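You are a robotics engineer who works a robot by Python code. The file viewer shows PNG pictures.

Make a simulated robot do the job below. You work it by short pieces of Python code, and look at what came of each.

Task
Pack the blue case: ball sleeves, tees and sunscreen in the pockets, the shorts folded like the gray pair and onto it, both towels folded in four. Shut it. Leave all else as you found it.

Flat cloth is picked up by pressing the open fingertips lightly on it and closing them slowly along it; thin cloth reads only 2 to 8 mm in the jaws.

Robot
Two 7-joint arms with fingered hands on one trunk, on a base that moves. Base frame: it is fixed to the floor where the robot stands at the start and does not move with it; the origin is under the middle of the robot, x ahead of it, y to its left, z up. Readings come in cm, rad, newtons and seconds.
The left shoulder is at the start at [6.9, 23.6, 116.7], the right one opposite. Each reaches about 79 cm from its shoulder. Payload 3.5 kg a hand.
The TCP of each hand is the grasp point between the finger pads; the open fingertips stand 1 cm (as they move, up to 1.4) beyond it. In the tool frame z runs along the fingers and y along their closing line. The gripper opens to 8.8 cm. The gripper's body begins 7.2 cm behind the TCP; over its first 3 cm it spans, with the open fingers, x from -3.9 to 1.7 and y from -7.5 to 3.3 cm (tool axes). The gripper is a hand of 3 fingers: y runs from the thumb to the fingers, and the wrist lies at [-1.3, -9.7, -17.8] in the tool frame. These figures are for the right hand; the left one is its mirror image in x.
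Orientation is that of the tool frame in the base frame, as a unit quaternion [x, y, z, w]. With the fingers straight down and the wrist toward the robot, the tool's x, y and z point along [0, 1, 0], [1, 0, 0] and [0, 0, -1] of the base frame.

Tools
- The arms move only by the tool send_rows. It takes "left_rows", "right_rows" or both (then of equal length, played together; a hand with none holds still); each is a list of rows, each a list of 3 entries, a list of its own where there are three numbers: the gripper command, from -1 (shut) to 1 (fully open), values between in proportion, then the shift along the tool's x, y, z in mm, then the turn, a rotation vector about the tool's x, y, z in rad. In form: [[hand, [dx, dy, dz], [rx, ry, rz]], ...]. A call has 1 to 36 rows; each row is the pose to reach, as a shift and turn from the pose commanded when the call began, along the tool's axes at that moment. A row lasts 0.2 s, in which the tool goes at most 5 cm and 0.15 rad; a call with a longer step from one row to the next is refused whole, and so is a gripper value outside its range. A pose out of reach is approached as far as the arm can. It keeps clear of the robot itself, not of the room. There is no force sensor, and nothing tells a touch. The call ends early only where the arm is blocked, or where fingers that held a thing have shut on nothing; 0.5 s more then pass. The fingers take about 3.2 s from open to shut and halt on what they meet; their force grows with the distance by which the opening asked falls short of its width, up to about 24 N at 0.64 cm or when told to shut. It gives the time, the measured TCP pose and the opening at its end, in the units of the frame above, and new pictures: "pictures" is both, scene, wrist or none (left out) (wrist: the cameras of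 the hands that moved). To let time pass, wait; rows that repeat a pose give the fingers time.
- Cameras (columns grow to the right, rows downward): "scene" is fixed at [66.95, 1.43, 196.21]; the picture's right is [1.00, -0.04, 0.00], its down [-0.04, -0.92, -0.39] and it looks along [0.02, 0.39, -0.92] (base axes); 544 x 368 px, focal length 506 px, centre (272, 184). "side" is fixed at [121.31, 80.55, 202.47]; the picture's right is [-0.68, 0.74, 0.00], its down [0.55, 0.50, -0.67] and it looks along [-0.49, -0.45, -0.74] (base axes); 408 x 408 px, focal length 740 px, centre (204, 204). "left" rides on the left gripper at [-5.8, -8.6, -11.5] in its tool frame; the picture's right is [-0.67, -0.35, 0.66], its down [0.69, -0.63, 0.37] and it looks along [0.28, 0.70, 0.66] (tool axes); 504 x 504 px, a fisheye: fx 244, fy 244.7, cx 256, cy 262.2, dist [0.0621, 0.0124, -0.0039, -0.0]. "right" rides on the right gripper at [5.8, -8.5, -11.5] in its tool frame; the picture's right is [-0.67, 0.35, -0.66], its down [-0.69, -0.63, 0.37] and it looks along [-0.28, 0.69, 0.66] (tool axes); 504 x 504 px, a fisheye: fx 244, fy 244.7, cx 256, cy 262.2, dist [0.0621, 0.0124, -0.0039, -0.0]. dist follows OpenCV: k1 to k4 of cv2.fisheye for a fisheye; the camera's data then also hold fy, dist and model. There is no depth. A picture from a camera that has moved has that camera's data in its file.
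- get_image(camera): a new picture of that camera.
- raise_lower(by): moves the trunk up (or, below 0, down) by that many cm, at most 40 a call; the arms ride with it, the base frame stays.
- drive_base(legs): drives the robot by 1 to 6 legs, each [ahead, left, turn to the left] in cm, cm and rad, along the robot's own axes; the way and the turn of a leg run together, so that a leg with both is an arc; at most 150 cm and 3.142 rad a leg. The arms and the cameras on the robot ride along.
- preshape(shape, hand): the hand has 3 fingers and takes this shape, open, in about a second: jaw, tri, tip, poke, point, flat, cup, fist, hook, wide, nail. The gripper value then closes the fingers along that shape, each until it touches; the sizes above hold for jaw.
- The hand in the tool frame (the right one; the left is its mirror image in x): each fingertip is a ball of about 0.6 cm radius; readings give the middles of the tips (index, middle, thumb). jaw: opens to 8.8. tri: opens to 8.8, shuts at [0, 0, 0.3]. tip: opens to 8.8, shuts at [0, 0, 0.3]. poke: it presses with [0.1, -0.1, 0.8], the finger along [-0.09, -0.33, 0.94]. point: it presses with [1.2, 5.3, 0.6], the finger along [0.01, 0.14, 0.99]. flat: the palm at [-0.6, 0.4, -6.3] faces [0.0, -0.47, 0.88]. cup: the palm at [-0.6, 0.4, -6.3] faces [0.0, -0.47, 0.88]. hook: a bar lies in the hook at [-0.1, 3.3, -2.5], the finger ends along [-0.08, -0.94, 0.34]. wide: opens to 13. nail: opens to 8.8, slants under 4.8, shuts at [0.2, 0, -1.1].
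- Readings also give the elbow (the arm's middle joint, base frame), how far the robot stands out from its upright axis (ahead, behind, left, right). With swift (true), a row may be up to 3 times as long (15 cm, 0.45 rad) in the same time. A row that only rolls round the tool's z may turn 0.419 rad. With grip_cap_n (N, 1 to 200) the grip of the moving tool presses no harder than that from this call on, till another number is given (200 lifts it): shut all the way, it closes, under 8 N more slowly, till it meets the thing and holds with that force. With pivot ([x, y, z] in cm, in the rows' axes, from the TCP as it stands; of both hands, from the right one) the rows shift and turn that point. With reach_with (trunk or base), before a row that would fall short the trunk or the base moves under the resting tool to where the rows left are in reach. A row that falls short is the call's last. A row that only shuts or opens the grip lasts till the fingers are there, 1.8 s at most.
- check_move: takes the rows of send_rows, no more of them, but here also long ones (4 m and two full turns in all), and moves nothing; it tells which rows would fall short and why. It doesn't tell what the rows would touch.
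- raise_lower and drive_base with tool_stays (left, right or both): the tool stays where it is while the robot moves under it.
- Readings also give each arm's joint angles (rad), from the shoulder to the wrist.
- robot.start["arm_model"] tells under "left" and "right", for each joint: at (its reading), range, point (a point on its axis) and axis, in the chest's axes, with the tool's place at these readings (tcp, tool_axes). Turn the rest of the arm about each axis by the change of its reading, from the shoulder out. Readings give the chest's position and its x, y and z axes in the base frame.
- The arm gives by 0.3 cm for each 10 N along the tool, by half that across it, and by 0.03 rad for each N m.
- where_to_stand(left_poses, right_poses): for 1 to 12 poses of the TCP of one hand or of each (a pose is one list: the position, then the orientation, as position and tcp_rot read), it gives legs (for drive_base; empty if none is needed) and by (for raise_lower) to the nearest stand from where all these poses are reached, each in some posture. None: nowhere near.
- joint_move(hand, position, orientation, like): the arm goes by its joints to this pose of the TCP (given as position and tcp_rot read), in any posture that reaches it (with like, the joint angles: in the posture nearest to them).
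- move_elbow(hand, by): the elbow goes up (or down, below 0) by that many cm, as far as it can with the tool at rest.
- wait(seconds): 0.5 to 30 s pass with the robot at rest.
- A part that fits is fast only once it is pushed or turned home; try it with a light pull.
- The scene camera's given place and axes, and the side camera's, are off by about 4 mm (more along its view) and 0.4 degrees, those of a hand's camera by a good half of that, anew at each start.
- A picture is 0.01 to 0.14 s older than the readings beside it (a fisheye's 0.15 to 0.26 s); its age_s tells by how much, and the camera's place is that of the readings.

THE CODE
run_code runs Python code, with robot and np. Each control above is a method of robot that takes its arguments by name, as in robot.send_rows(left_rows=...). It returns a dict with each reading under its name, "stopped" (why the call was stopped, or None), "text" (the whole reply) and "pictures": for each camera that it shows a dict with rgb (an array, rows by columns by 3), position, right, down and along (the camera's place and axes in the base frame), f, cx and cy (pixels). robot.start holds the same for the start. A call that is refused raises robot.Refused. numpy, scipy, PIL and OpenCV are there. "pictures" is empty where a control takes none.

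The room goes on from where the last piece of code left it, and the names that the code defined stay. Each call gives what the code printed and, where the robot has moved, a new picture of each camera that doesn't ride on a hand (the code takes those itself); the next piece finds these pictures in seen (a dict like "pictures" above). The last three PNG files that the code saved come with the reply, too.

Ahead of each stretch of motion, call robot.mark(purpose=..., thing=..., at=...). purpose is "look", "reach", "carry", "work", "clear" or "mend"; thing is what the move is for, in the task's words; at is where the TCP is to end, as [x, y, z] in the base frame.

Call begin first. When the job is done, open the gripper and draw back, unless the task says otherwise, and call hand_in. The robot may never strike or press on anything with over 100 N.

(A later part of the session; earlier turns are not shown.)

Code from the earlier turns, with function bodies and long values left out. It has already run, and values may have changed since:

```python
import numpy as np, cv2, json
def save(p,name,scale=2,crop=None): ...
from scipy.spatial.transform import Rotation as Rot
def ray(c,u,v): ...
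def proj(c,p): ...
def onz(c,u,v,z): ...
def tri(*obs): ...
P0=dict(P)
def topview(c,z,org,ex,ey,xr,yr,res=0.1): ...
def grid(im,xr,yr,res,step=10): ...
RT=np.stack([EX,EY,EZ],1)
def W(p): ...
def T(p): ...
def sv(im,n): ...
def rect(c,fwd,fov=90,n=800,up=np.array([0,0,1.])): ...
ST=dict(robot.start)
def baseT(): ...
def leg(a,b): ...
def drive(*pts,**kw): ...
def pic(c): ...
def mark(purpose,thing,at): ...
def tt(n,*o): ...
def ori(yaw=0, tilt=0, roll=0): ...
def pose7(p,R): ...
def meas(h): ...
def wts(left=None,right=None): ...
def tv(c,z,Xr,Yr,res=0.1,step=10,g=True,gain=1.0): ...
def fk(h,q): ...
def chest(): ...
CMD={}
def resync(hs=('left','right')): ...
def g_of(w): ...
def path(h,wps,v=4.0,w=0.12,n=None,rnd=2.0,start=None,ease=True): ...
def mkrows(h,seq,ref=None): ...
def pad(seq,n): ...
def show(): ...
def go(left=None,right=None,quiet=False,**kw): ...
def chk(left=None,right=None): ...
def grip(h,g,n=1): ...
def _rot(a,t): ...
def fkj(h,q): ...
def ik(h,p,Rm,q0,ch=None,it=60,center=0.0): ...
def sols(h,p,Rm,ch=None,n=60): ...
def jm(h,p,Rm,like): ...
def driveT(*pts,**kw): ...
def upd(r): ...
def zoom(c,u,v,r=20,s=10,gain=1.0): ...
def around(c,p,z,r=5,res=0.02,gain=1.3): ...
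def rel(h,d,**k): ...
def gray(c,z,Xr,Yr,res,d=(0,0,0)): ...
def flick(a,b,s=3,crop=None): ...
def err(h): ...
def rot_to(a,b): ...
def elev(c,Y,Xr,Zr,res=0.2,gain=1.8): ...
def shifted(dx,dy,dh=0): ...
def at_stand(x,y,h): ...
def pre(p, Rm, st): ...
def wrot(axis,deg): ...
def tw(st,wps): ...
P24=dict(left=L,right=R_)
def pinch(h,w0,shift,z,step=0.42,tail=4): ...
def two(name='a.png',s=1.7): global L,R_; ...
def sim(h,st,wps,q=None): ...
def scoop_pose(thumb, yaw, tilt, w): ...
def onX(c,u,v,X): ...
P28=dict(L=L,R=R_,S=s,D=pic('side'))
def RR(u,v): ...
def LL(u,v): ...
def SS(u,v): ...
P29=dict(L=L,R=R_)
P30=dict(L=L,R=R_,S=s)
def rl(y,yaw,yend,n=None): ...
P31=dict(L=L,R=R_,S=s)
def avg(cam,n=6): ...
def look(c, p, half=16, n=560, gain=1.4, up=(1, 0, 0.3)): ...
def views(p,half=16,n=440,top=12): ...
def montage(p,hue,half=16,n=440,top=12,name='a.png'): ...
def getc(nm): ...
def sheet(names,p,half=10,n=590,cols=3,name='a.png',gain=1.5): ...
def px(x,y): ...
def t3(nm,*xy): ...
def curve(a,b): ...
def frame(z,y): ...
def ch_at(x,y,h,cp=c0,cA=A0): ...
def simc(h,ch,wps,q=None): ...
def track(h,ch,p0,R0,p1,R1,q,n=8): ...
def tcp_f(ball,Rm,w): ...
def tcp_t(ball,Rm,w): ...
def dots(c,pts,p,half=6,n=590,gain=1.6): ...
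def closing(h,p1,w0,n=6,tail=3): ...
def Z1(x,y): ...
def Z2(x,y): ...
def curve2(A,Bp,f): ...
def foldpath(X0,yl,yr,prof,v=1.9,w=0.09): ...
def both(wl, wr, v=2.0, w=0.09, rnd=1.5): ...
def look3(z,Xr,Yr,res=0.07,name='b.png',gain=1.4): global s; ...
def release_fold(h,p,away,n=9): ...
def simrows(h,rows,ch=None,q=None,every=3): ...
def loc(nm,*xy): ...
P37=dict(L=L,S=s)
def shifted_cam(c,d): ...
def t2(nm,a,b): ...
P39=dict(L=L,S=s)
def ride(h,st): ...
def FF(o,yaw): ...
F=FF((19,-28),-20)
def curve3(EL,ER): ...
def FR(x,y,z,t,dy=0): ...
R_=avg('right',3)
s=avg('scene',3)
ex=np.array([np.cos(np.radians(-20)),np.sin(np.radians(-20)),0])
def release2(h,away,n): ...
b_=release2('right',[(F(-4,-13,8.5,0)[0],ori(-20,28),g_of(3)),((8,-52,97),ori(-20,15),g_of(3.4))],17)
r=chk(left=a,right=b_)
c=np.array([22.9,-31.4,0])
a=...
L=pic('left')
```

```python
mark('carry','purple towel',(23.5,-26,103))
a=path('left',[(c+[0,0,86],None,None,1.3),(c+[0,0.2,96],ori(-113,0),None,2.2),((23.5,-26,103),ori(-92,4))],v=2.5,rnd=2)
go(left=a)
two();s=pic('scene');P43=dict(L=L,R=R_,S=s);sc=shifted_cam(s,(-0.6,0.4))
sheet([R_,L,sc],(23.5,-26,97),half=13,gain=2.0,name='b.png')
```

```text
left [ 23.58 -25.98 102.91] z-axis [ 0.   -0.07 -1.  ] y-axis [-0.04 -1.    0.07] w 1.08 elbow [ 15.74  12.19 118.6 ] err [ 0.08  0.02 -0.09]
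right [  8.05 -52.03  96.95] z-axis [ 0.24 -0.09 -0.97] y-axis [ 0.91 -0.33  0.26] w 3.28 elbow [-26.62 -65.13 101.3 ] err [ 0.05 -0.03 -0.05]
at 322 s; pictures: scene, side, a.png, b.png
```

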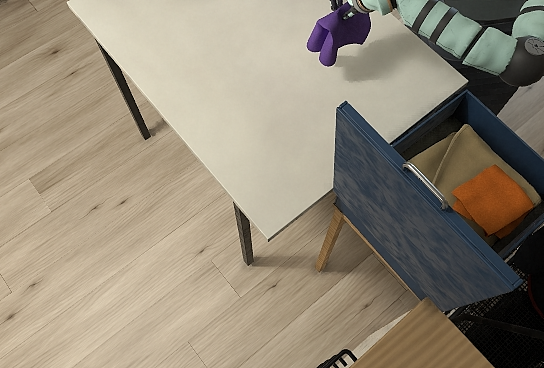

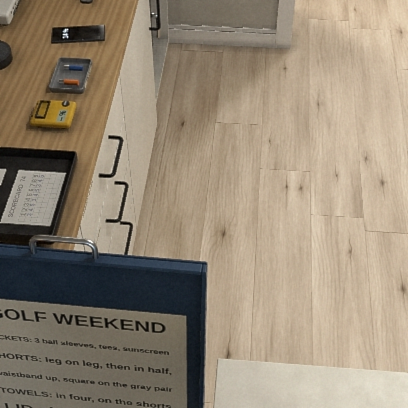

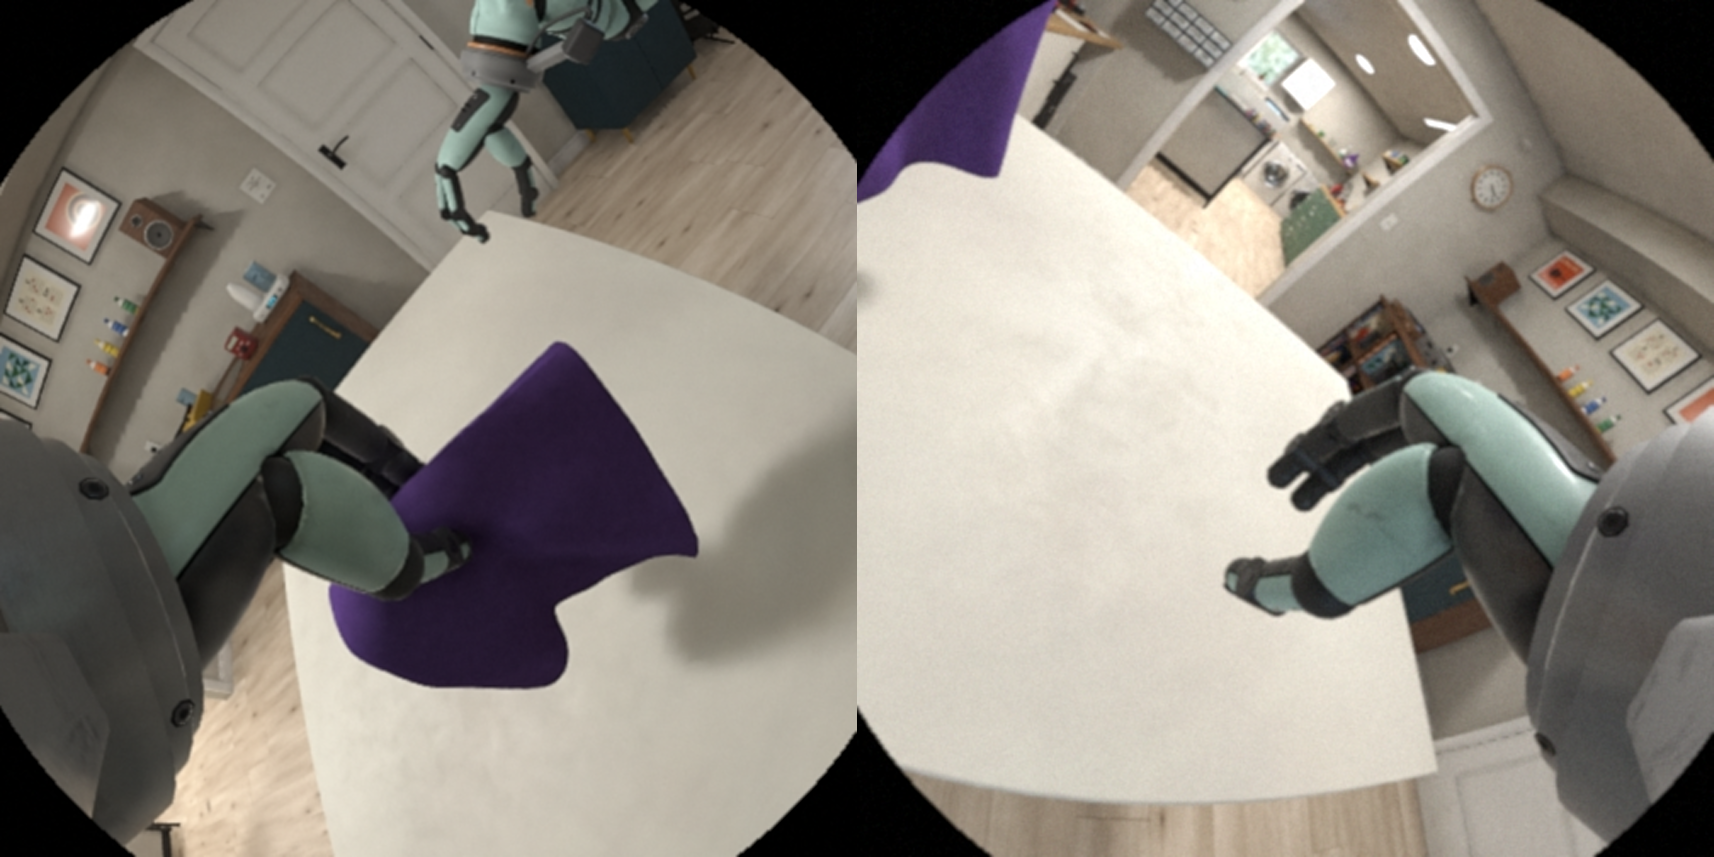

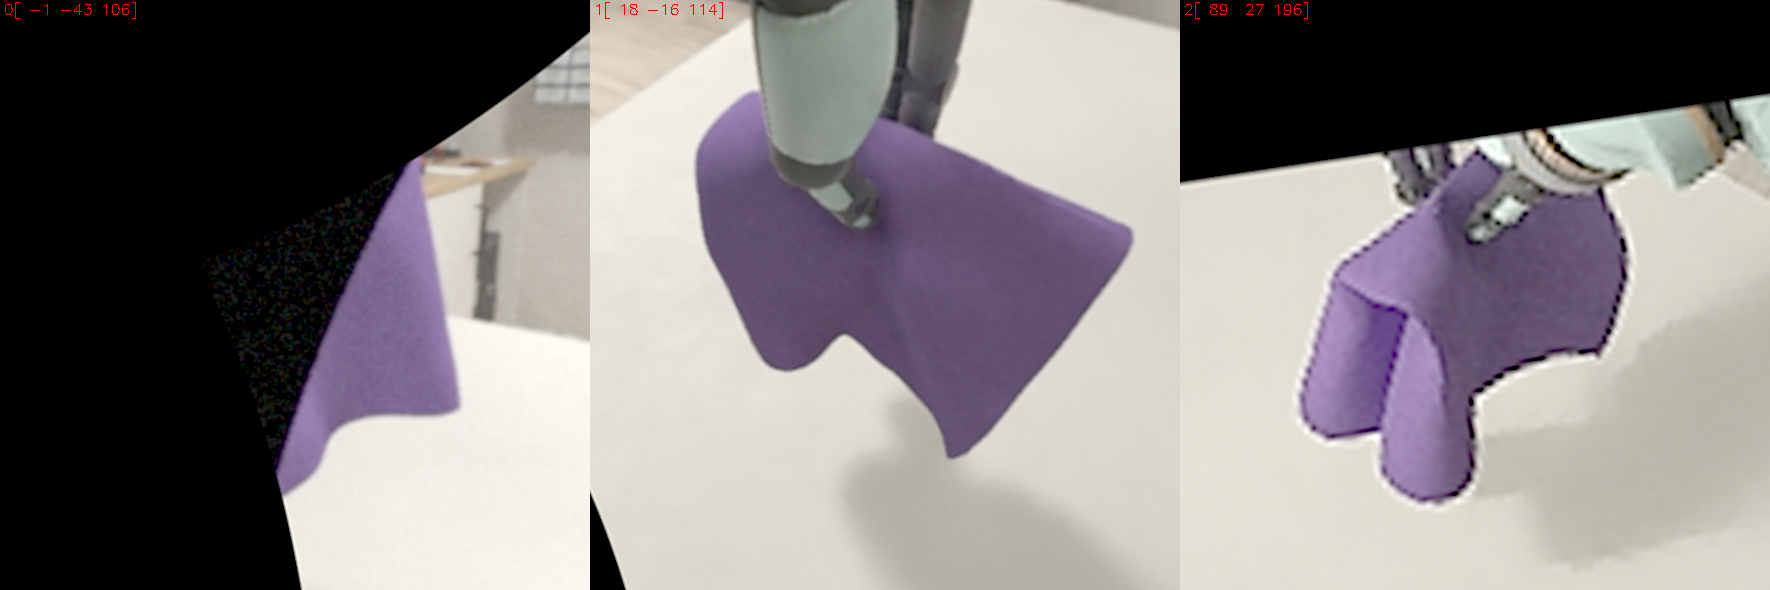

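```python
p0,R0=meas('left')
def loc(nm,*xy):
    p=t3(nm,*xy);print('    hand frame (fwd,left,up)',Rot.from_euler('z',92,degrees=True).apply(p-p0))
loc('open thumb-side',(950,456),(1600,354))
loc('closed thumb-side',(775,368),(1425,500))
loc('closed finger-side',(460,405),(1305,420))
loc('notch',(845,334),(1475,395))
loc('ridge closed end',(752,93),(1340,272))
for z in (103,104,105): print(Rot.from_euler('z',92,degrees=True).apply(T(onz(*px(1130,233),z))-p0))
```

```text
open thumb-side [ 17.97 -23.08  89.89] [0.11, 0.11]
    hand frame (fwd,left,up) [ -2.7   -5.7  -13.02]
closed thumb-side [ 29.22 -23.45  89.31] [0.72, 0.72]
    hand frame (fwd,left,up) [ -2.72   5.55 -13.6 ]
closed finger-side [ 29.93 -31.17  90.45] [0.38, 0.38]
    hand frame (fwd,left,up) [  4.96   6.53 -12.46]
notch [ 25.31 -24.82  92.92] [0.32, 0.32]
    hand frame (fwd,left,up) [-1.23  1.69 -9.99]
ridge closed end [ 30.33 -27.68 103.51] [0.02, 0.02]
    hand frame (fwd,left,up) [1.46 6.8  0.6 ]
[ 2.72 -7.42  0.09]
[ 1.61 -7.29  1.09]
[ 0.5  -7.15  2.09]
at 322 s; pictures: none, as the robot has not moved
```

```python
D=pic('side');P28['D']=D
sheet([P28['L'],P28['R'],D,P28['S'],P29['R'],P0['left']],(56,19.5,130),half=9,gain=1.5)
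```

```text
at 325 s; pictures: a.png
```

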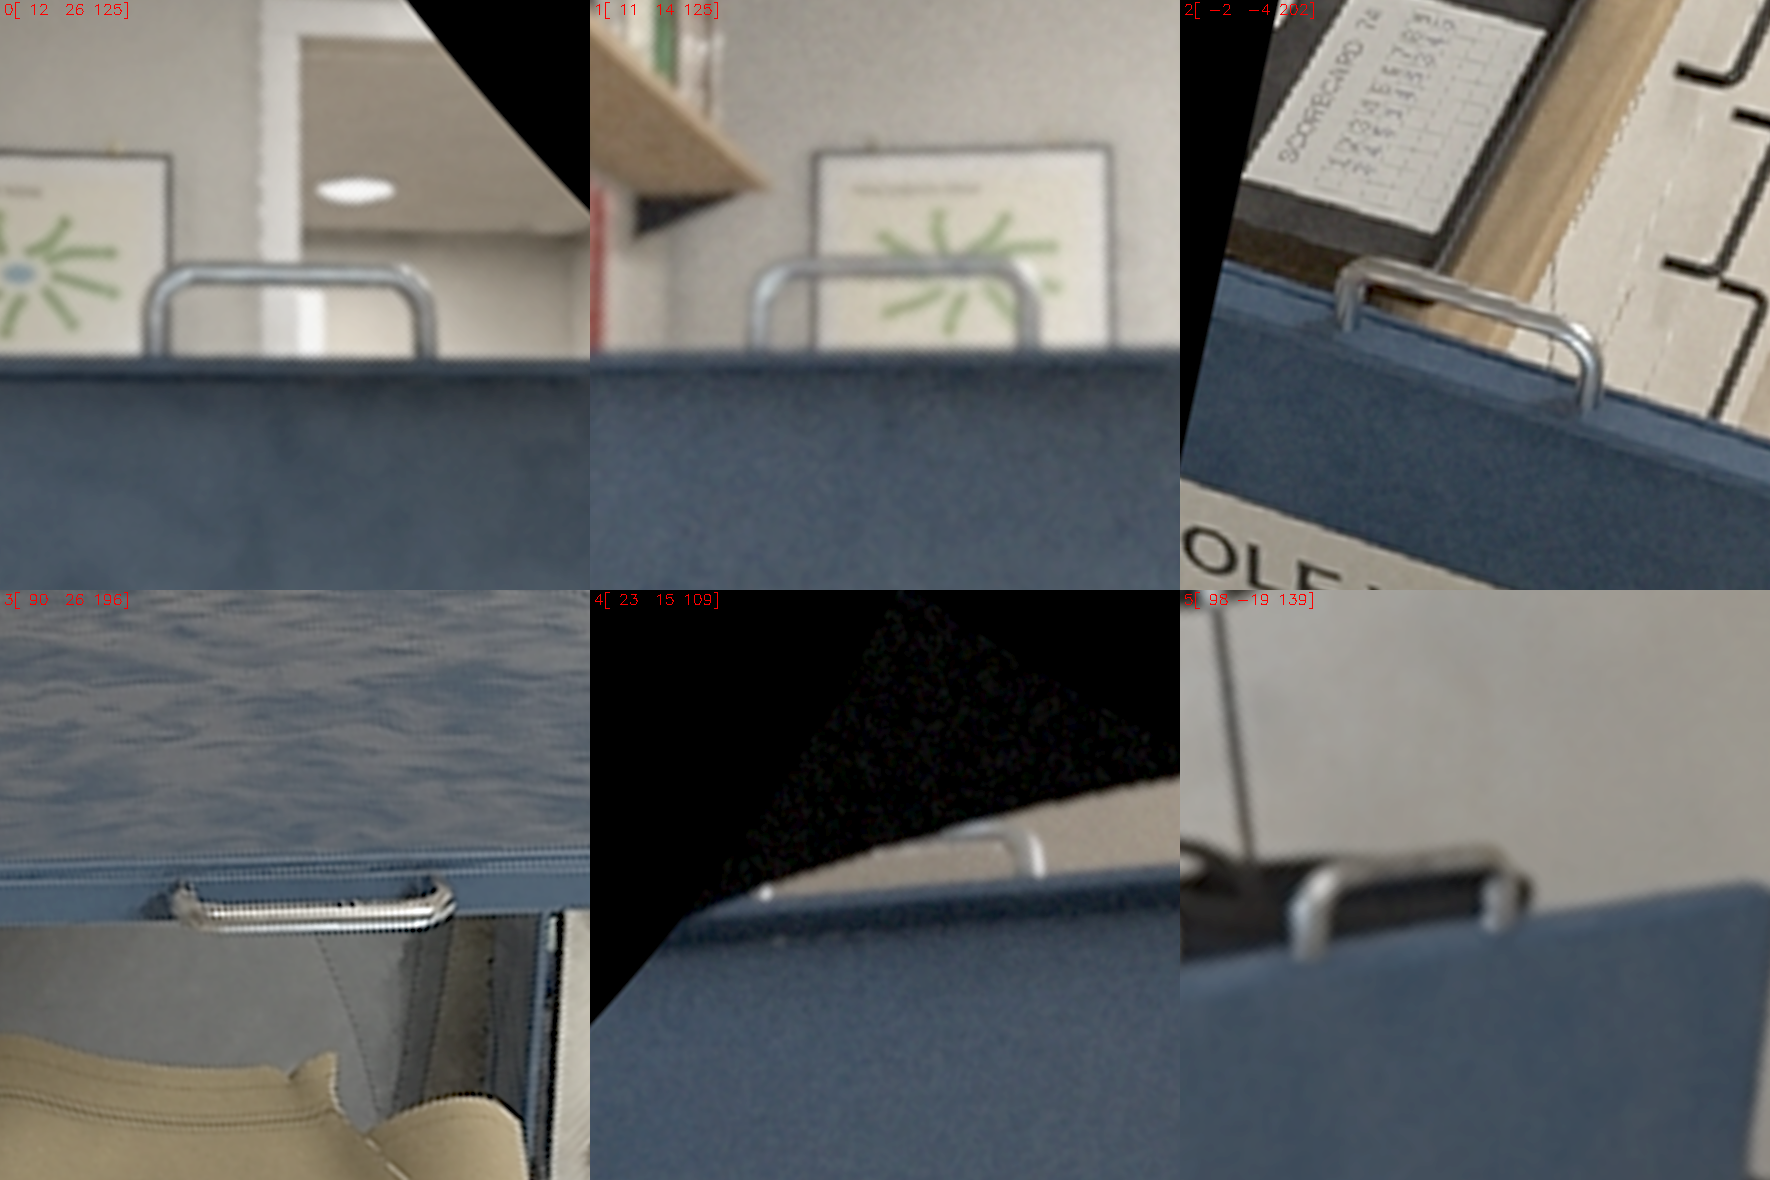

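```python
t3('bar mid',(292,272),(897,266),(1475,300),(317,912))
t3('bar mid hands+scene',(292,272),(897,266),(317,912))
t3('foot L',(156,358),(760,352),(1346,328),(183,890))
t3('foot R',(427,360),(1031,350),(1588,405),(440,885))
sv(np.hstack([zoom(P30['L'],235,40,70,6,1.8),zoom(P31['R'],270,200,70,6,1.8)]),'b.png')
sheet([P31['L'],P31['R'],P37['L'],P24['right'],P0['left'],P0['right']],(47.5,1,85),half=6,gain=2.0)
```

```text
bar mid [ 55.39  19.2  130.69] [0.47, 0.18, 0.11, 0.31]
bar mid hands+scene [ 55.55  19.2  130.77] [0.46, 0.14, 0.32]
foot L [ 54.94  23.26 128.04] [0.51, 0.2, 0.14, 0.46]
foot R [ 54.84  15.15 128.1 ] [0.5, 0.14, 0.16, 0.47]
at 325 s; pictures: b.png, a.png
```

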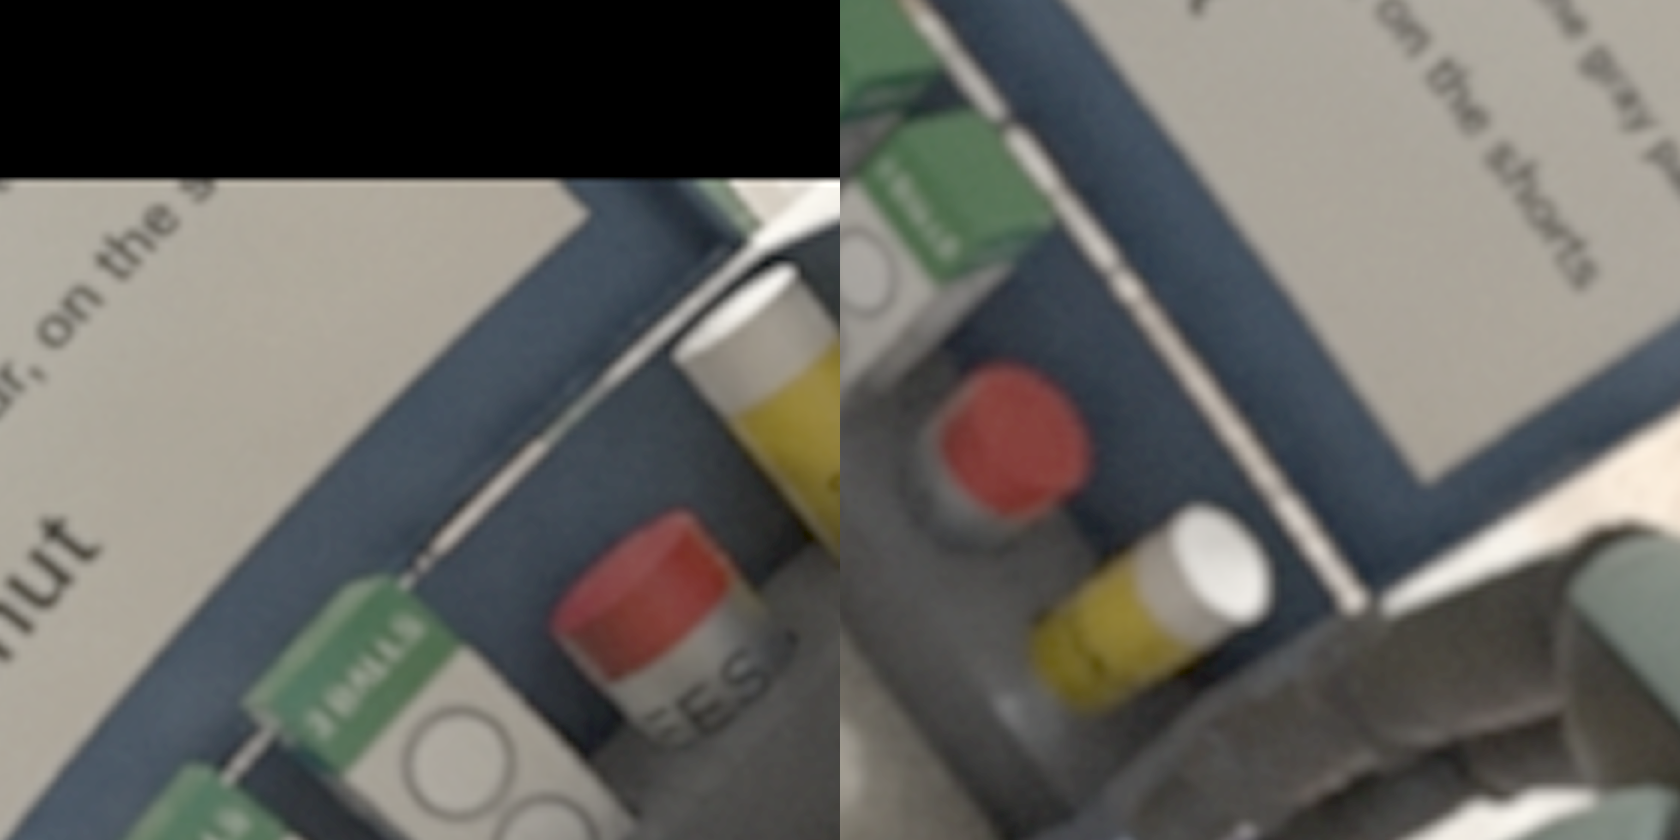

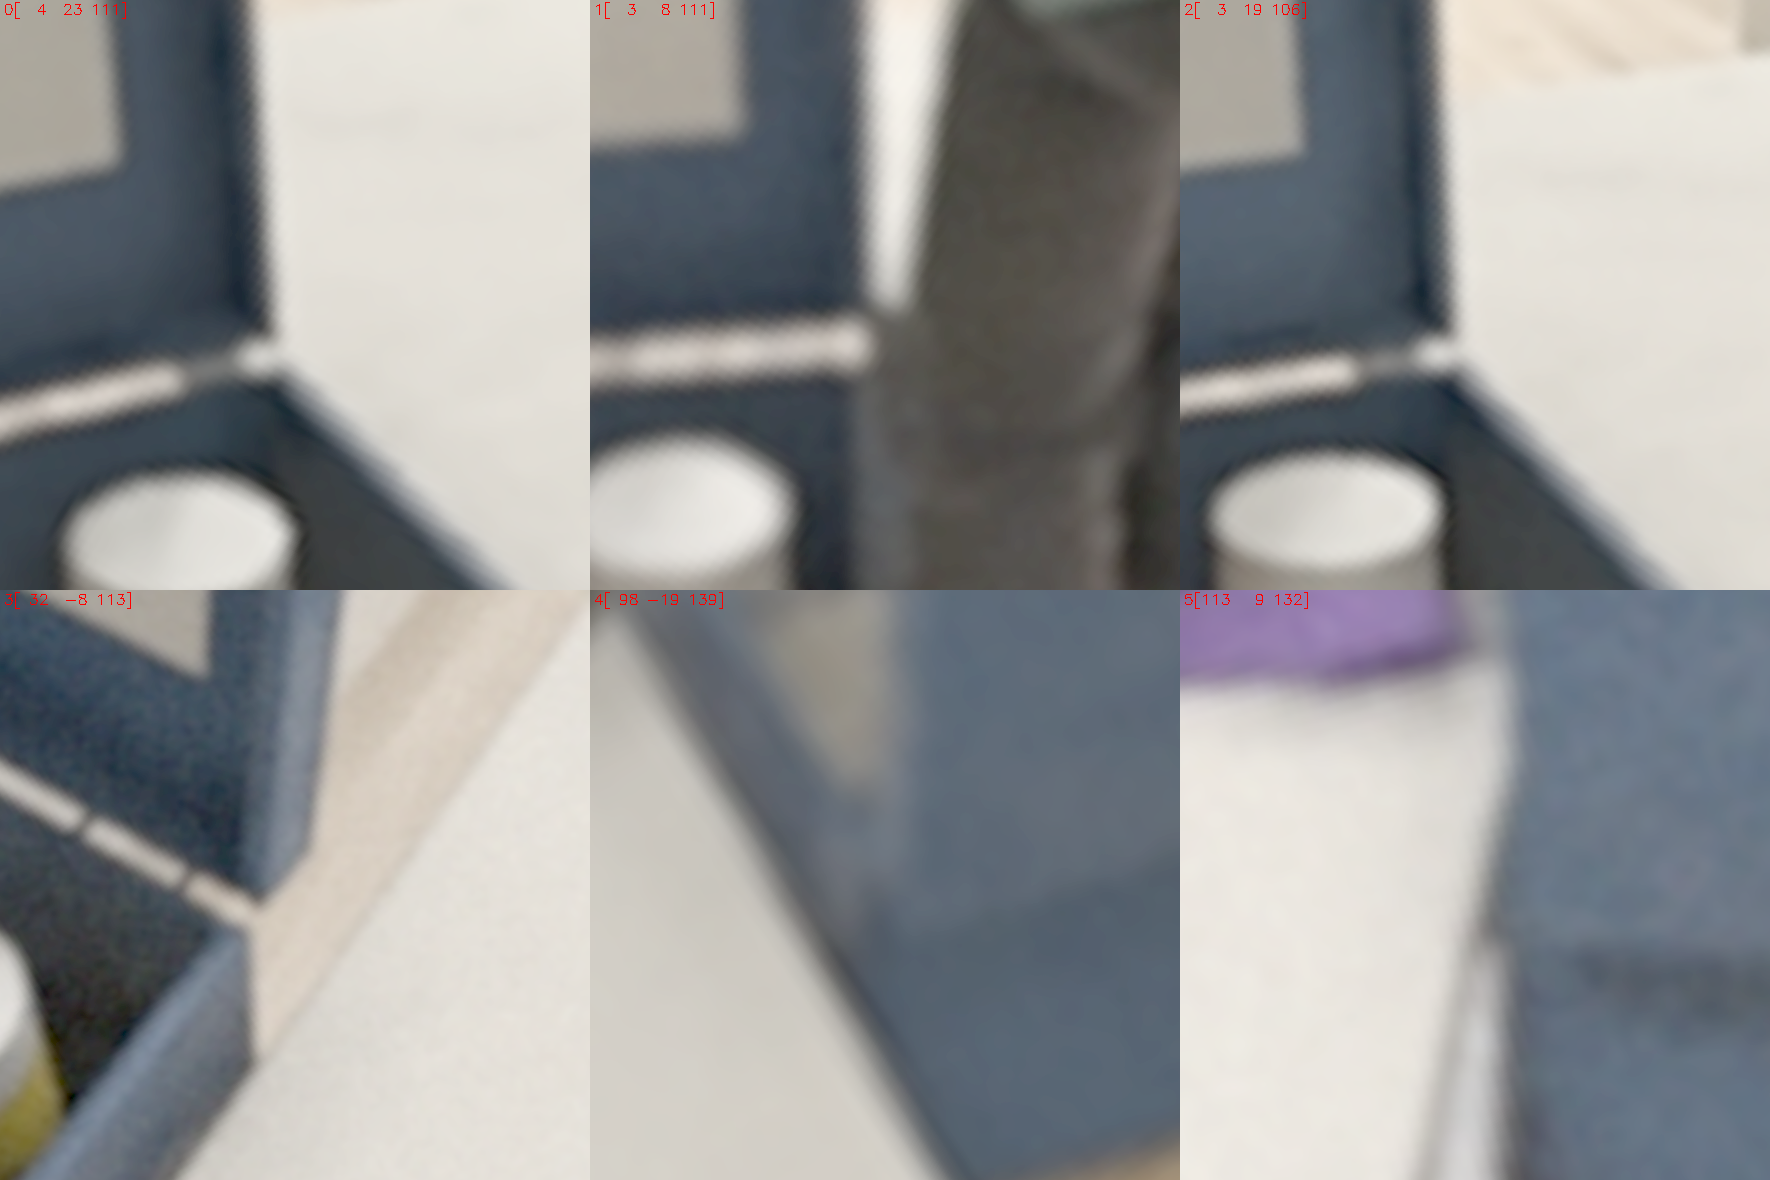

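```python
t3('case back-right top corner',(277,372),(1456,368),(243,930))
t3('lid inner rim corner',(275,338),(1456,332),(258,903))
o=px(305,852)
for y in (0.6,1.0): 
    a0,d0=ray(*o);a0=T(a0);d0=RT.T@d0;print('lid outer corner',a0+d0*(y-a0[1])/d0[1])
sheet([P31['L'],P31['R'],P30['L'],P30['R'],P37['L'],P39['L']],(42,27,83),half=11,gain=1.8)
```

```text
case back-right top corner [46.67  1.76 83.81] [0.05, 0.03, 0.05]
lid inner rim corner [47.06  1.62 84.4 ] [0.06, 0.05, 0.02]
lid outer corner [47.24  0.6  86.8 ]
lid outer corner [47.91  1.   85.67]
at 325 s; pictures: a.png
```

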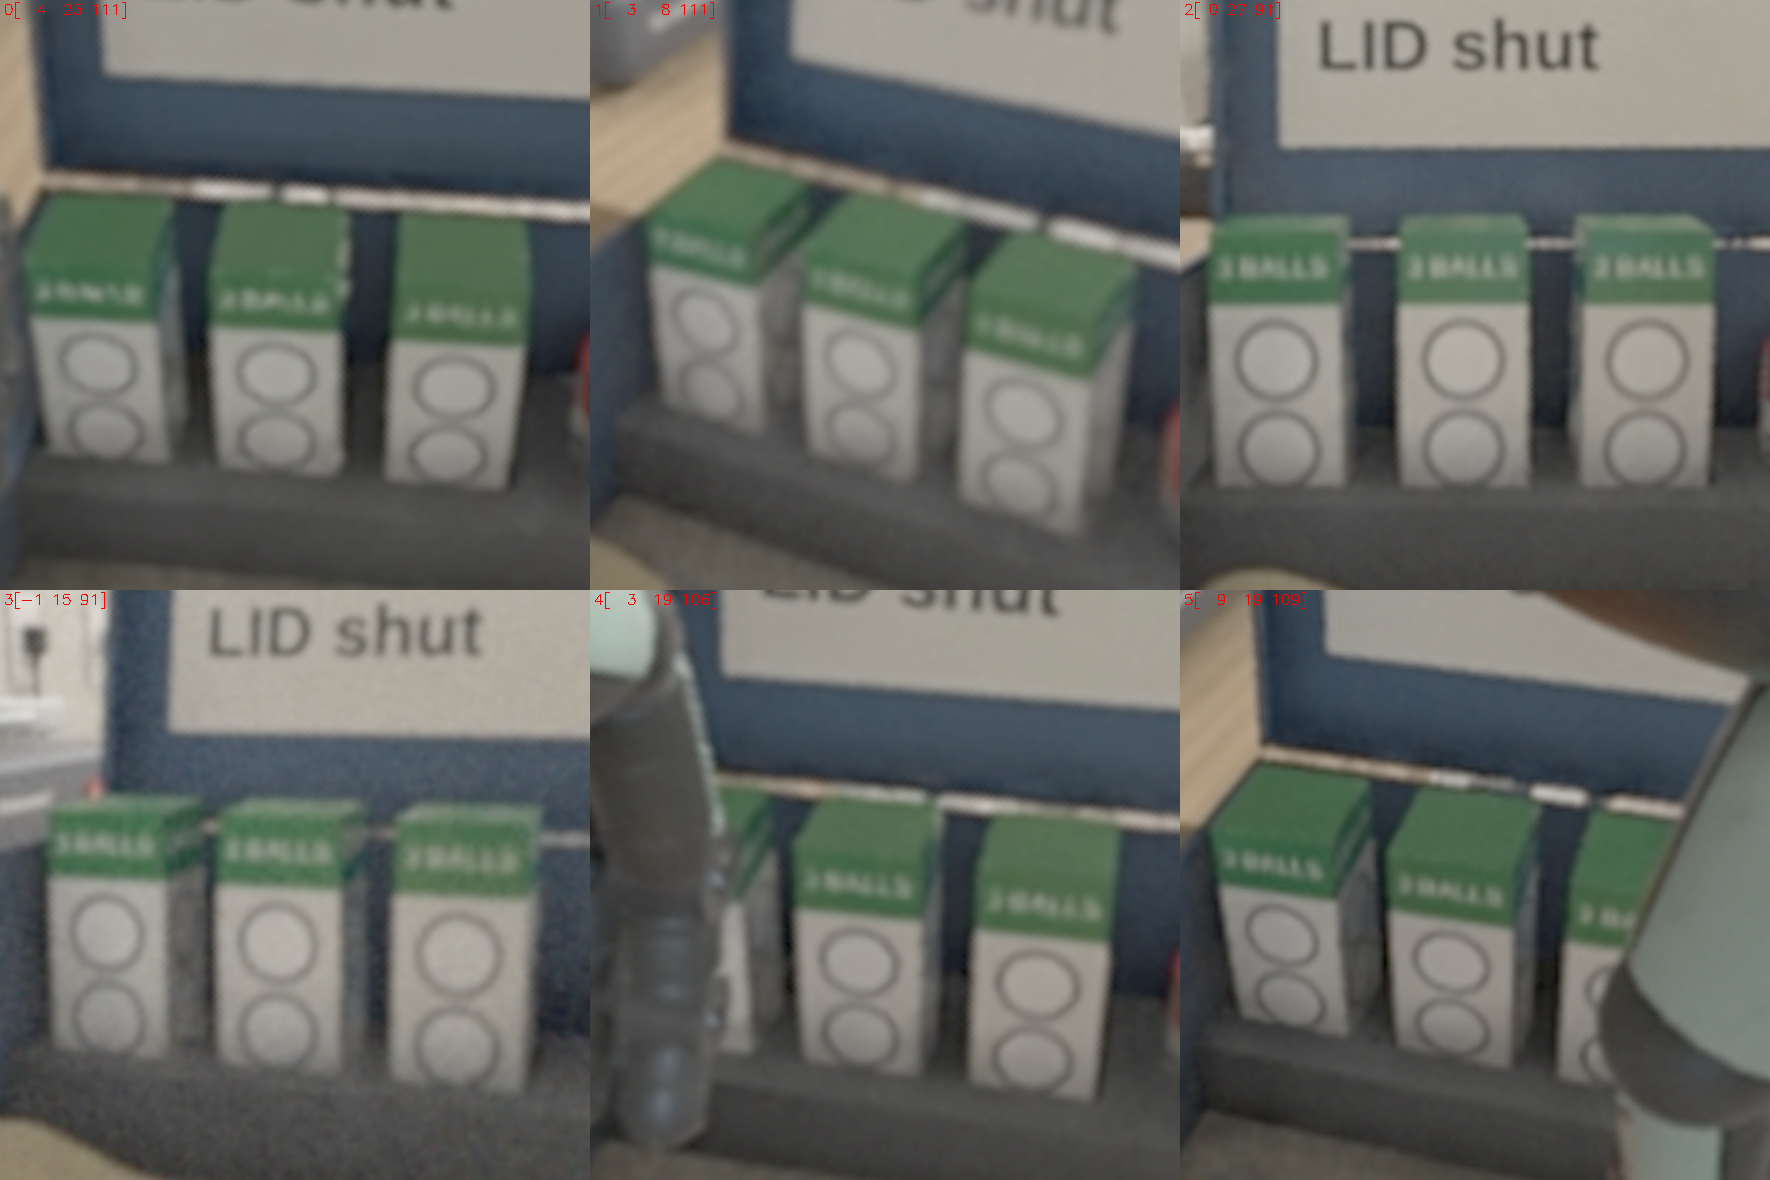

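```python
t3('s3 band low right',(522,344),(1088,378),(1714,303),(503,897),(1108,940))
t3('s3 top back right',(530,224),(1136,266),(1694,216),(543,804),(1118,826))
t3('s2 top back right',(345,208),(972,214),(1522,215),(364,800),(938,806),(1540,798))
t3('s1 top back right',(172,198),(810,176),(1348,215),(200,797),(1370,780))
t3('paper BL',(104,74),(792,56),(1279,147),(169,733),(722,674),(1326,655))
t3('lid BL',(45,172),(725,140),(1262,742))
t3('case BL',(44,194),(722,160),(1262,766))
sheet([P28['D'],P28['S'],P0['scene'],P0['left'],P28['L'],P28['R']],(55,1.5,127),half=5,gain=1.6)
```

```text
s3 band low right [39.7  18.66 83.19] [0.07, 0.35, 0.15, 0.41, 0.11]
s3 top back right [43.58 18.38 85.76] [0.15, 0.33, 0.19, 0.45, 0.37]
s2 top back right [44.33 25.07 85.67] [0.31, 0.51, 0.08, 0.37, 0.46, 0.02]
s1 top back right [44.35 31.69 85.7 ] [0.27, 0.36, 0.22, 0.27, 0.21]
paper BL [49.64 35.24 87.99] [0.26, 0.33, 0.14, 0.4, 0.27, 0.17]
lid BL [49.37 38.41 83.42] [0.15, 0.21, 0.14]
case BL [49.06 38.44 82.48] [0.12, 0.28, 0.16]
at 325 s; pictures: a.png
```

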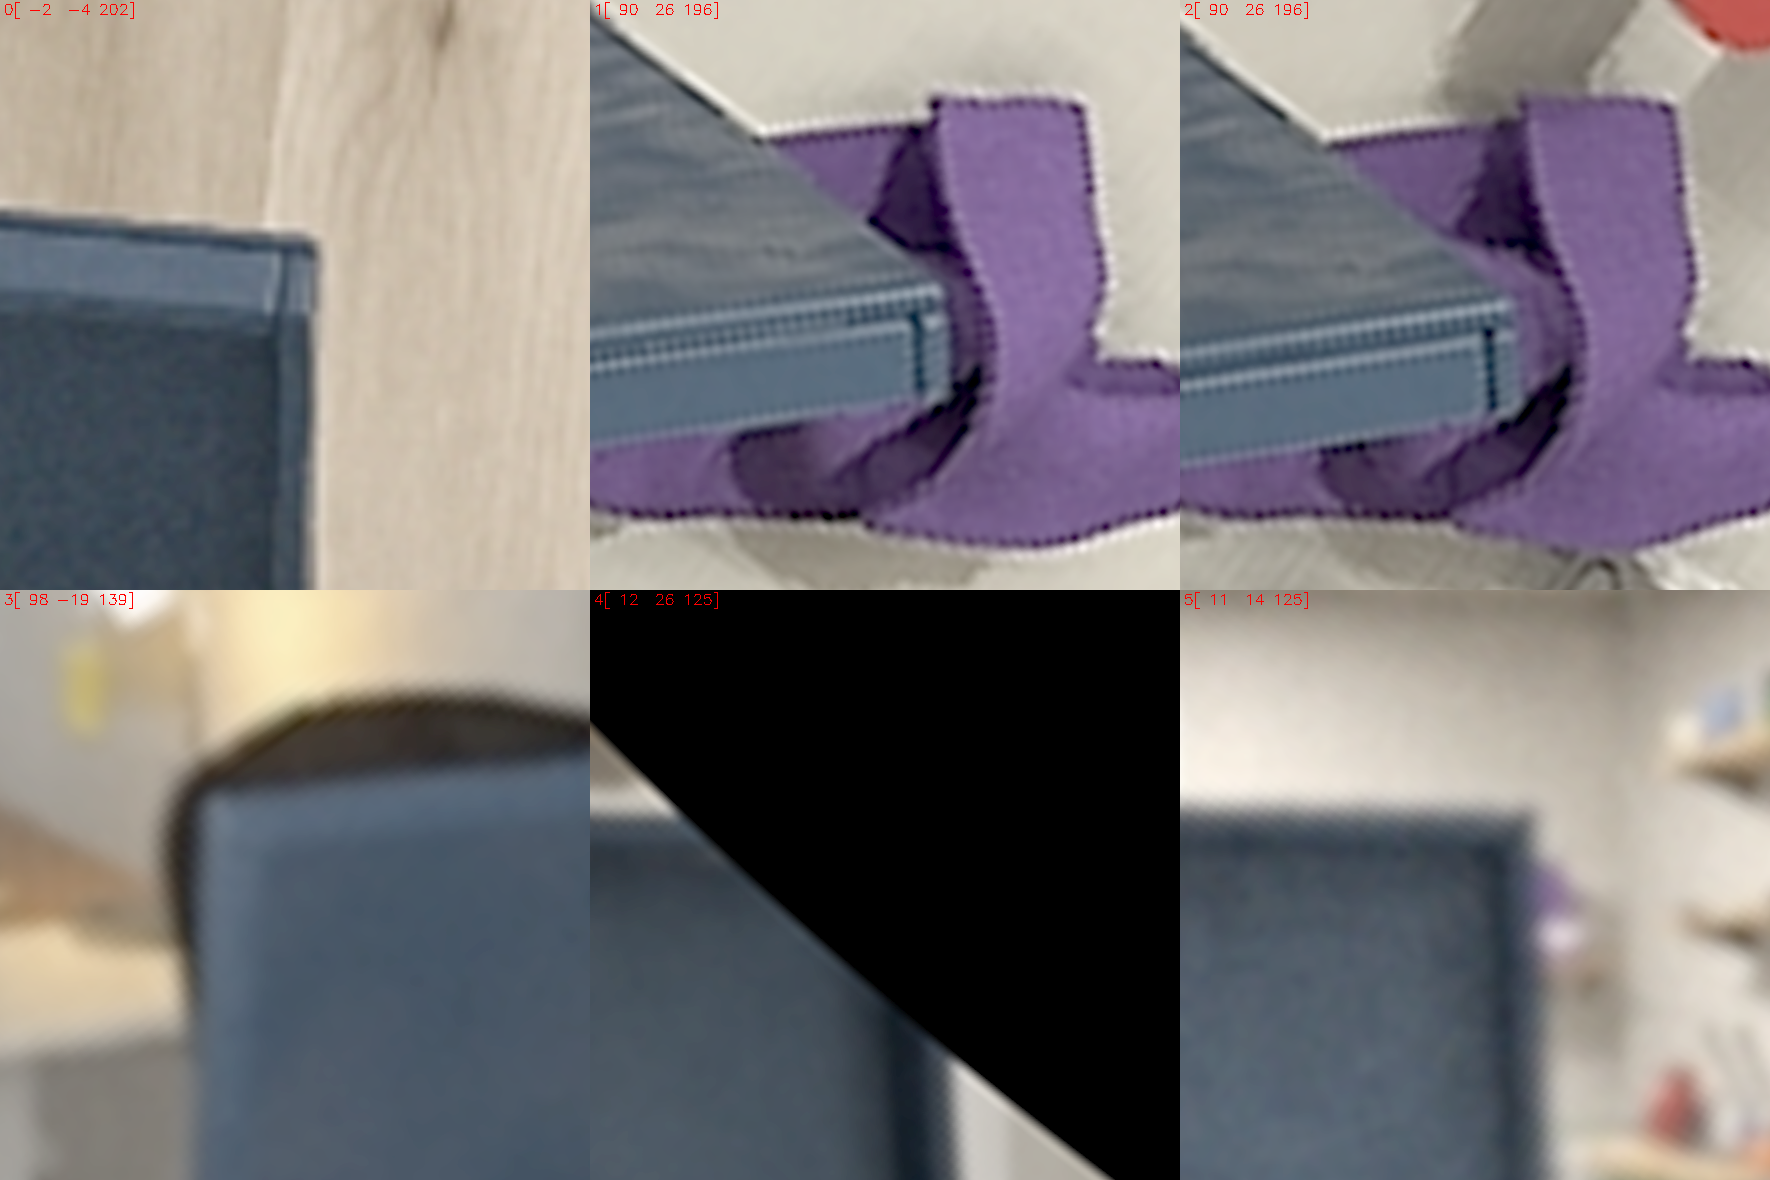

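```python
yP=13.2
wl=[((25,-5,103),ori(-50,12)),((27,11,99),ori(-6,24)),((27.5,yP,93.5),ori(0,26),None,1.8),((27,yP,91),None,None,1.2)]
wl2=[((26.2,yP,89.4),ori(0,26),None,1.0),((22,yP,88.4),ori(0,26)),((17.5,yP,85.3),ori(0,24)),((14,yP,81.8),ori(0,18)),((12.5,yP,79.6),ori(0,13),None,1.2)]
a=path('left',wl+wl2,v=3,w=0.09,rnd=2)
r=chk(left=a);simrows('left',a,every=4)
```

```text
every row is in reach
left fingertips at the last pose, as now bent (base frame): [[119.3, 57.8, 79.5], [119.9, 56.9, 79.6], [121.1, 58.6, 79.3]]
l [ 23.6  -24.63 103.  ] [ 1.27  1.37 -0.99  1.88  2.12 -1.05 -0.01] 0.0 el [ 15.11  13.51 118.77]
l [ 24.31 -14.66 103.  ] [ 1.06  1.79 -0.95  2.14  1.96 -0.71  0.14] 0.0 el [  7.61  22.14 123.54]
l [ 25.03  -4.88 102.89] [ 0.91  2.17 -1.07  2.27  1.8  -0.3   0.24] 0.0 el [ -0.82  24.81 130.03]
l [ 25.92   2.35 101.16] [ 1.3   2.3  -1.61  2.36  0.7  -0.34  1.32] 0.0 el [ -5.42  27.11 128.66]
l [26.81  9.47 99.38] [ 1.55  2.39 -1.98  2.37  0.3  -0.59  1.83] 0.0 el [ -8.55  28.65 125.98]
l [27.43 12.99 93.9 ] [ 1.57  2.26 -2.25  2.29 -0.07 -0.85  2.37] 0.0 el [ -4.98  28.25 125.14]
l [26.04 13.2  89.59] [ 1.32  2.08 -2.23  2.27 -0.23 -1.05  2.74] 0.0 el [ -0.3   26.62 125.45]
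l [16.5  13.2  84.28] [ 1.28  1.97 -2.54  2.38 -0.33 -1.38  2.97] 0.59 el [  1.93  25.99 124.  ]
l [12.5 13.2 79.6] [ 0.08  1.83 -1.38  2.37 -0.24 -1.37  2.97] 0.0 el [  2.95  26.4  120.6 ]
at 328 s; pictures: scene, side
```

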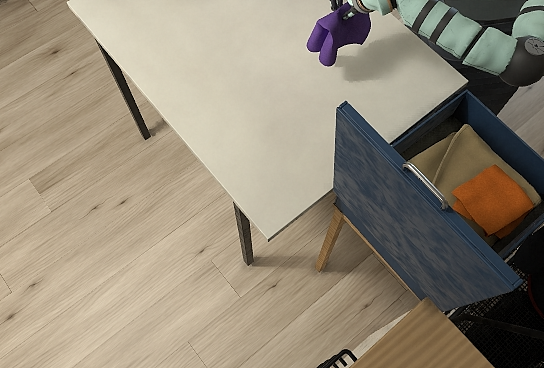

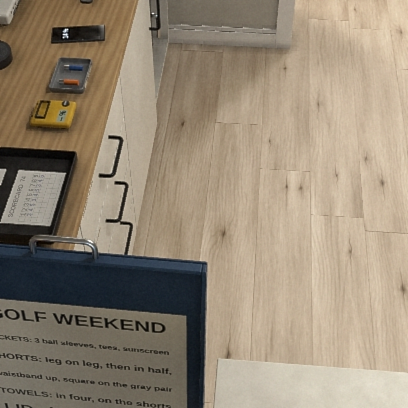

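```python
Hh=np.array([47.2,19.3,83.9]);bar0=np.array([55.5,19.2,130.75])
ax=np.array([np.sin(np.radians(0.7)),np.cos(np.radians(0.7)),0])
def barat(d): # lid closed by d degrees from its open stop
    return Hh+Rot.from_rotvec(-np.radians(d)*ax).apply(bar0-Hh)
print(barat(40),barat(98.7))
def lidpose(d,t,yaw=-0.7,deep=0.9):
    Rm=ori(yaw,t);return barat(d)+deep*Rm[:,2],Rm
for st in [(-28.8,-13,-10),(-28.8,-16,-13)]:
    print(st);ch=at_stand(*st);sl=ride('left',st);print(sl[0])
    a=path('left',wl[1:]+wl2,v=3,w=0.09,rnd=2,start=sl)
    q=simrows('left',a,ch,every=6)
    a2=path('left',[((13,13,95),ori(0,10)),((40,19,126),ori(0,55)),lidpose(0,62),lidpose(10,62),lidpose(20,60),lidpose(30,58)],start=(a[-1][1],a[-1][2],0))
    q=simrows('left',a2,ch,q,every=4)
```

```text
[ 23.45  19.59 125.12] [-0.36 19.88 85.02]
(-28.8, -13, -10)
[ 24.33  -3.33 103.  ]
l [ 24.44  -2.75 102.84] [ 1.28  1.35 -1.    1.87  2.1  -1.05  0.  ] 0.0 el [  3.45  30.33 118.49]
l [ 25.63   3.64 101.05] [ 1.1   1.59 -1.    2.12  1.36 -0.72  0.72] 0.0 el [ -2.5   34.81 120.03]
l [26.82 10.03 99.27] [ 0.82  1.64 -0.87  2.25  0.71 -0.98  1.67] 0.0 el [ -5.16  36.36 118.88]
l [27.09 13.2  91.49] [ 0.58  1.49 -0.86  2.18  0.37 -1.14  1.96] 0.0 el [ -5.22  36.39 113.01]
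l [16.53 13.2  84.3 ] [ 0.22  1.45 -0.83  2.36  0.11 -1.28  2.13] 0.0 el [ -9.99  37.85 109.83]
l [12.5 13.2 79.6] [ 0.14  1.39 -0.84  2.34  0.18 -1.25  2.04] 0.0 el [-11.34  37.8  107.9 ]
l [12.57 13.17 81.77] [ 0.14  1.44 -0.79  2.39  0.26 -1.27  2.03] 0.0 el [-11.12  38.14 109.54]
l [14.66 13.37 96.91] [-1.12  1.93  0.92  2.48  0.8  -1.12  2.  ] 0.53 el [-11.14  36.88 125.24]
l [ 24.93  15.65 108.7 ] [-0.63  1.88  0.73  2.28  0.83 -1.02  1.8 ] 0.0 el [-11.8   37.25 125.04]
l [ 35.2   17.93 120.49] [-0.52  2.08  0.67  1.9   0.57 -0.75  1.91] 0.0 el [ -8.66  34.16 129.25]
l [ 48.13  19.09 128.16] [-0.92  2.47  0.9   1.18  0.08 -0.4   2.34] 0.0 el [ -0.24  26.02 130.83]
l [ 48.98  19.28 130.94] [-1.01  2.47  1.07  1.08  0.03 -0.36  2.28] 0.0 el [  0.48  25.86 129.88]
l [ 33.44  19.47 128.61] [-0.45  1.94  0.8   1.92  0.52 -0.75  1.79] 0.0 el [-10.9   36.31 126.81]
l [ 31.73  19.49 128.15] [-0.42  1.87  0.81  2.    0.58 -0.8   1.72] 0.0 el [-11.84  37.22 125.3 ]
(-28.8, -16, -13)
[ 24.76  -9.13 103.  ]
l [ 24.85  -8.35 102.85] [ 1.27  1.35 -1.    1.87  2.11 -1.05 -0.  ] 0.0 el [  5.55  25.72 118.53]
l [ 25.79   0.13 101.16] [ 1.06  1.67 -1.    2.13  1.45 -0.65  0.6 ] 0.0 el [ -1.94  31.36 121.23]
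l [26.73  8.61 99.48] [ 0.75  1.83 -0.89  2.26  0.63 -0.75  1.66] 0.0 el [ -6.24  33.03 122.99]
l [27.29 13.2  92.46] [ 0.53  1.7  -0.9   2.2   0.28 -1.    2.11] 0.0 el [ -5.44  33.49 118.36]
l [18.64 13.2  86.07] [ 0.19  1.65 -0.86  2.34  0.   -1.18  2.33] 0.0 el [ -8.04  34.63 115.81]
l [12.5 13.2 79.6] [ 0.04  1.55 -0.84  2.33  0.05 -1.14  2.22] 0.0 el [ -9.86  35.08 112.68]
l [12.57 13.17 81.77] [ 0.03  1.62 -0.79  2.39  0.11 -1.15  2.22] 0.0 el [ -9.64  35.14 114.86]
l [14.66 13.37 96.91] [-0.15  2.54 -0.45  2.48  0.04 -0.68  2.85] 1.84 el [ -6.91  22.36 138.26]
l [ 24.93  15.65 108.7 ] [ 0.41  2.35 -0.62  2.35  0.36 -0.67  2.34] 0.0 el [-13.06  28.09 135.76]
l [ 35.2   17.93 120.49] [ 0.44  2.09 -0.37  1.97  0.47 -0.62  1.97] 0.0 el [-10.03  31.31 130.29]
l [ 48.13  19.09 128.16] [ 1.05  1.42 -0.44  1.38  0.69 -0.59  0.99] 0.0 el [  2.79  28.43 117.74]
l [ 48.98  19.28 130.94] [ 1.12  1.38 -0.44  1.3   0.68 -0.53  0.93] 0.0 el [  3.79  27.51 118.19]
l [ 33.44  19.47 128.61] [-0.03  1.63  0.58  1.94  0.76 -0.8   1.3 ] 0.0 el [ -9.34  34.89 118.6 ]
l [ 31.73  19.49 128.15] [-0.08  1.57  0.67  2.01  0.81 -0.85  1.25] 0.0 el [-10.14  35.25 116.99]
at 328 s; pictures: none, as the robot has not moved
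```

```python
mark('carry','purple towel',(27,yP,91))
r=driveT((-29,-15.5,-8));print(r['stopped']);show()
a=path('left',[((26.8,10.5,100),ori(-10,22)),((27.5,yP,94),ori(0,26),None,1.8),((27,yP,91),None,None,1.2)],v=3,w=0.1,rnd=2)
r=chk(left=a)
if 'every row' in r['text']:
    go(left=a);L=pic('left');s=pic('scene');save(L,'a.png',2)
    sv(np.hstack([tv(L,76,(0,46),(-2,40),0.07,5,gain=1.8),tv(s,76,(0,46),(-2,40),0.07,5,gain=1.5)]),'b.png')
```

```text
base [-29.23 -15.52] -8.7
None
left [ 23.86  -4.28 102.86] z-axis [ 0.03 -0.06 -1.  ] y-axis [ 0.33 -0.94  0.07] w 0.92 elbow [  2.48  28.29 118.6 ] err [0. 0. 0.]
right [ 19.1  -34.25  96.97] z-axis [ 0.26  0.01 -0.97] y-axis [0.97 0.03 0.26] w 3.28 elbow [ -8.29 -59.33 101.3 ] err [0. 0. 0.]
every row is in reach
left fingertips at the last pose, as now bent (base frame): [[107.9, 49.3, 91.3], [108.4, 48.4, 91.4], [109.6, 49.8, 90.7]]
left [27.   13.11 91.1 ] z-axis [ 0.44 -0.   -0.9 ] y-axis [ 0.9  -0.    0.44] w 0.73 elbow [ -6.89  34.64 114.2 ] err [ 0.   -0.09  0.1 ]
right [ 19.09 -34.28  96.97] z-axis [ 0.26  0.01 -0.97] y-axis [0.97 0.03 0.26] w 3.28 elbow [ -8.29 -59.33 101.3 ] err [-0.01 -0.03  0.  ]
at 336 s; pictures: scene, side, a.png, b.png
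```

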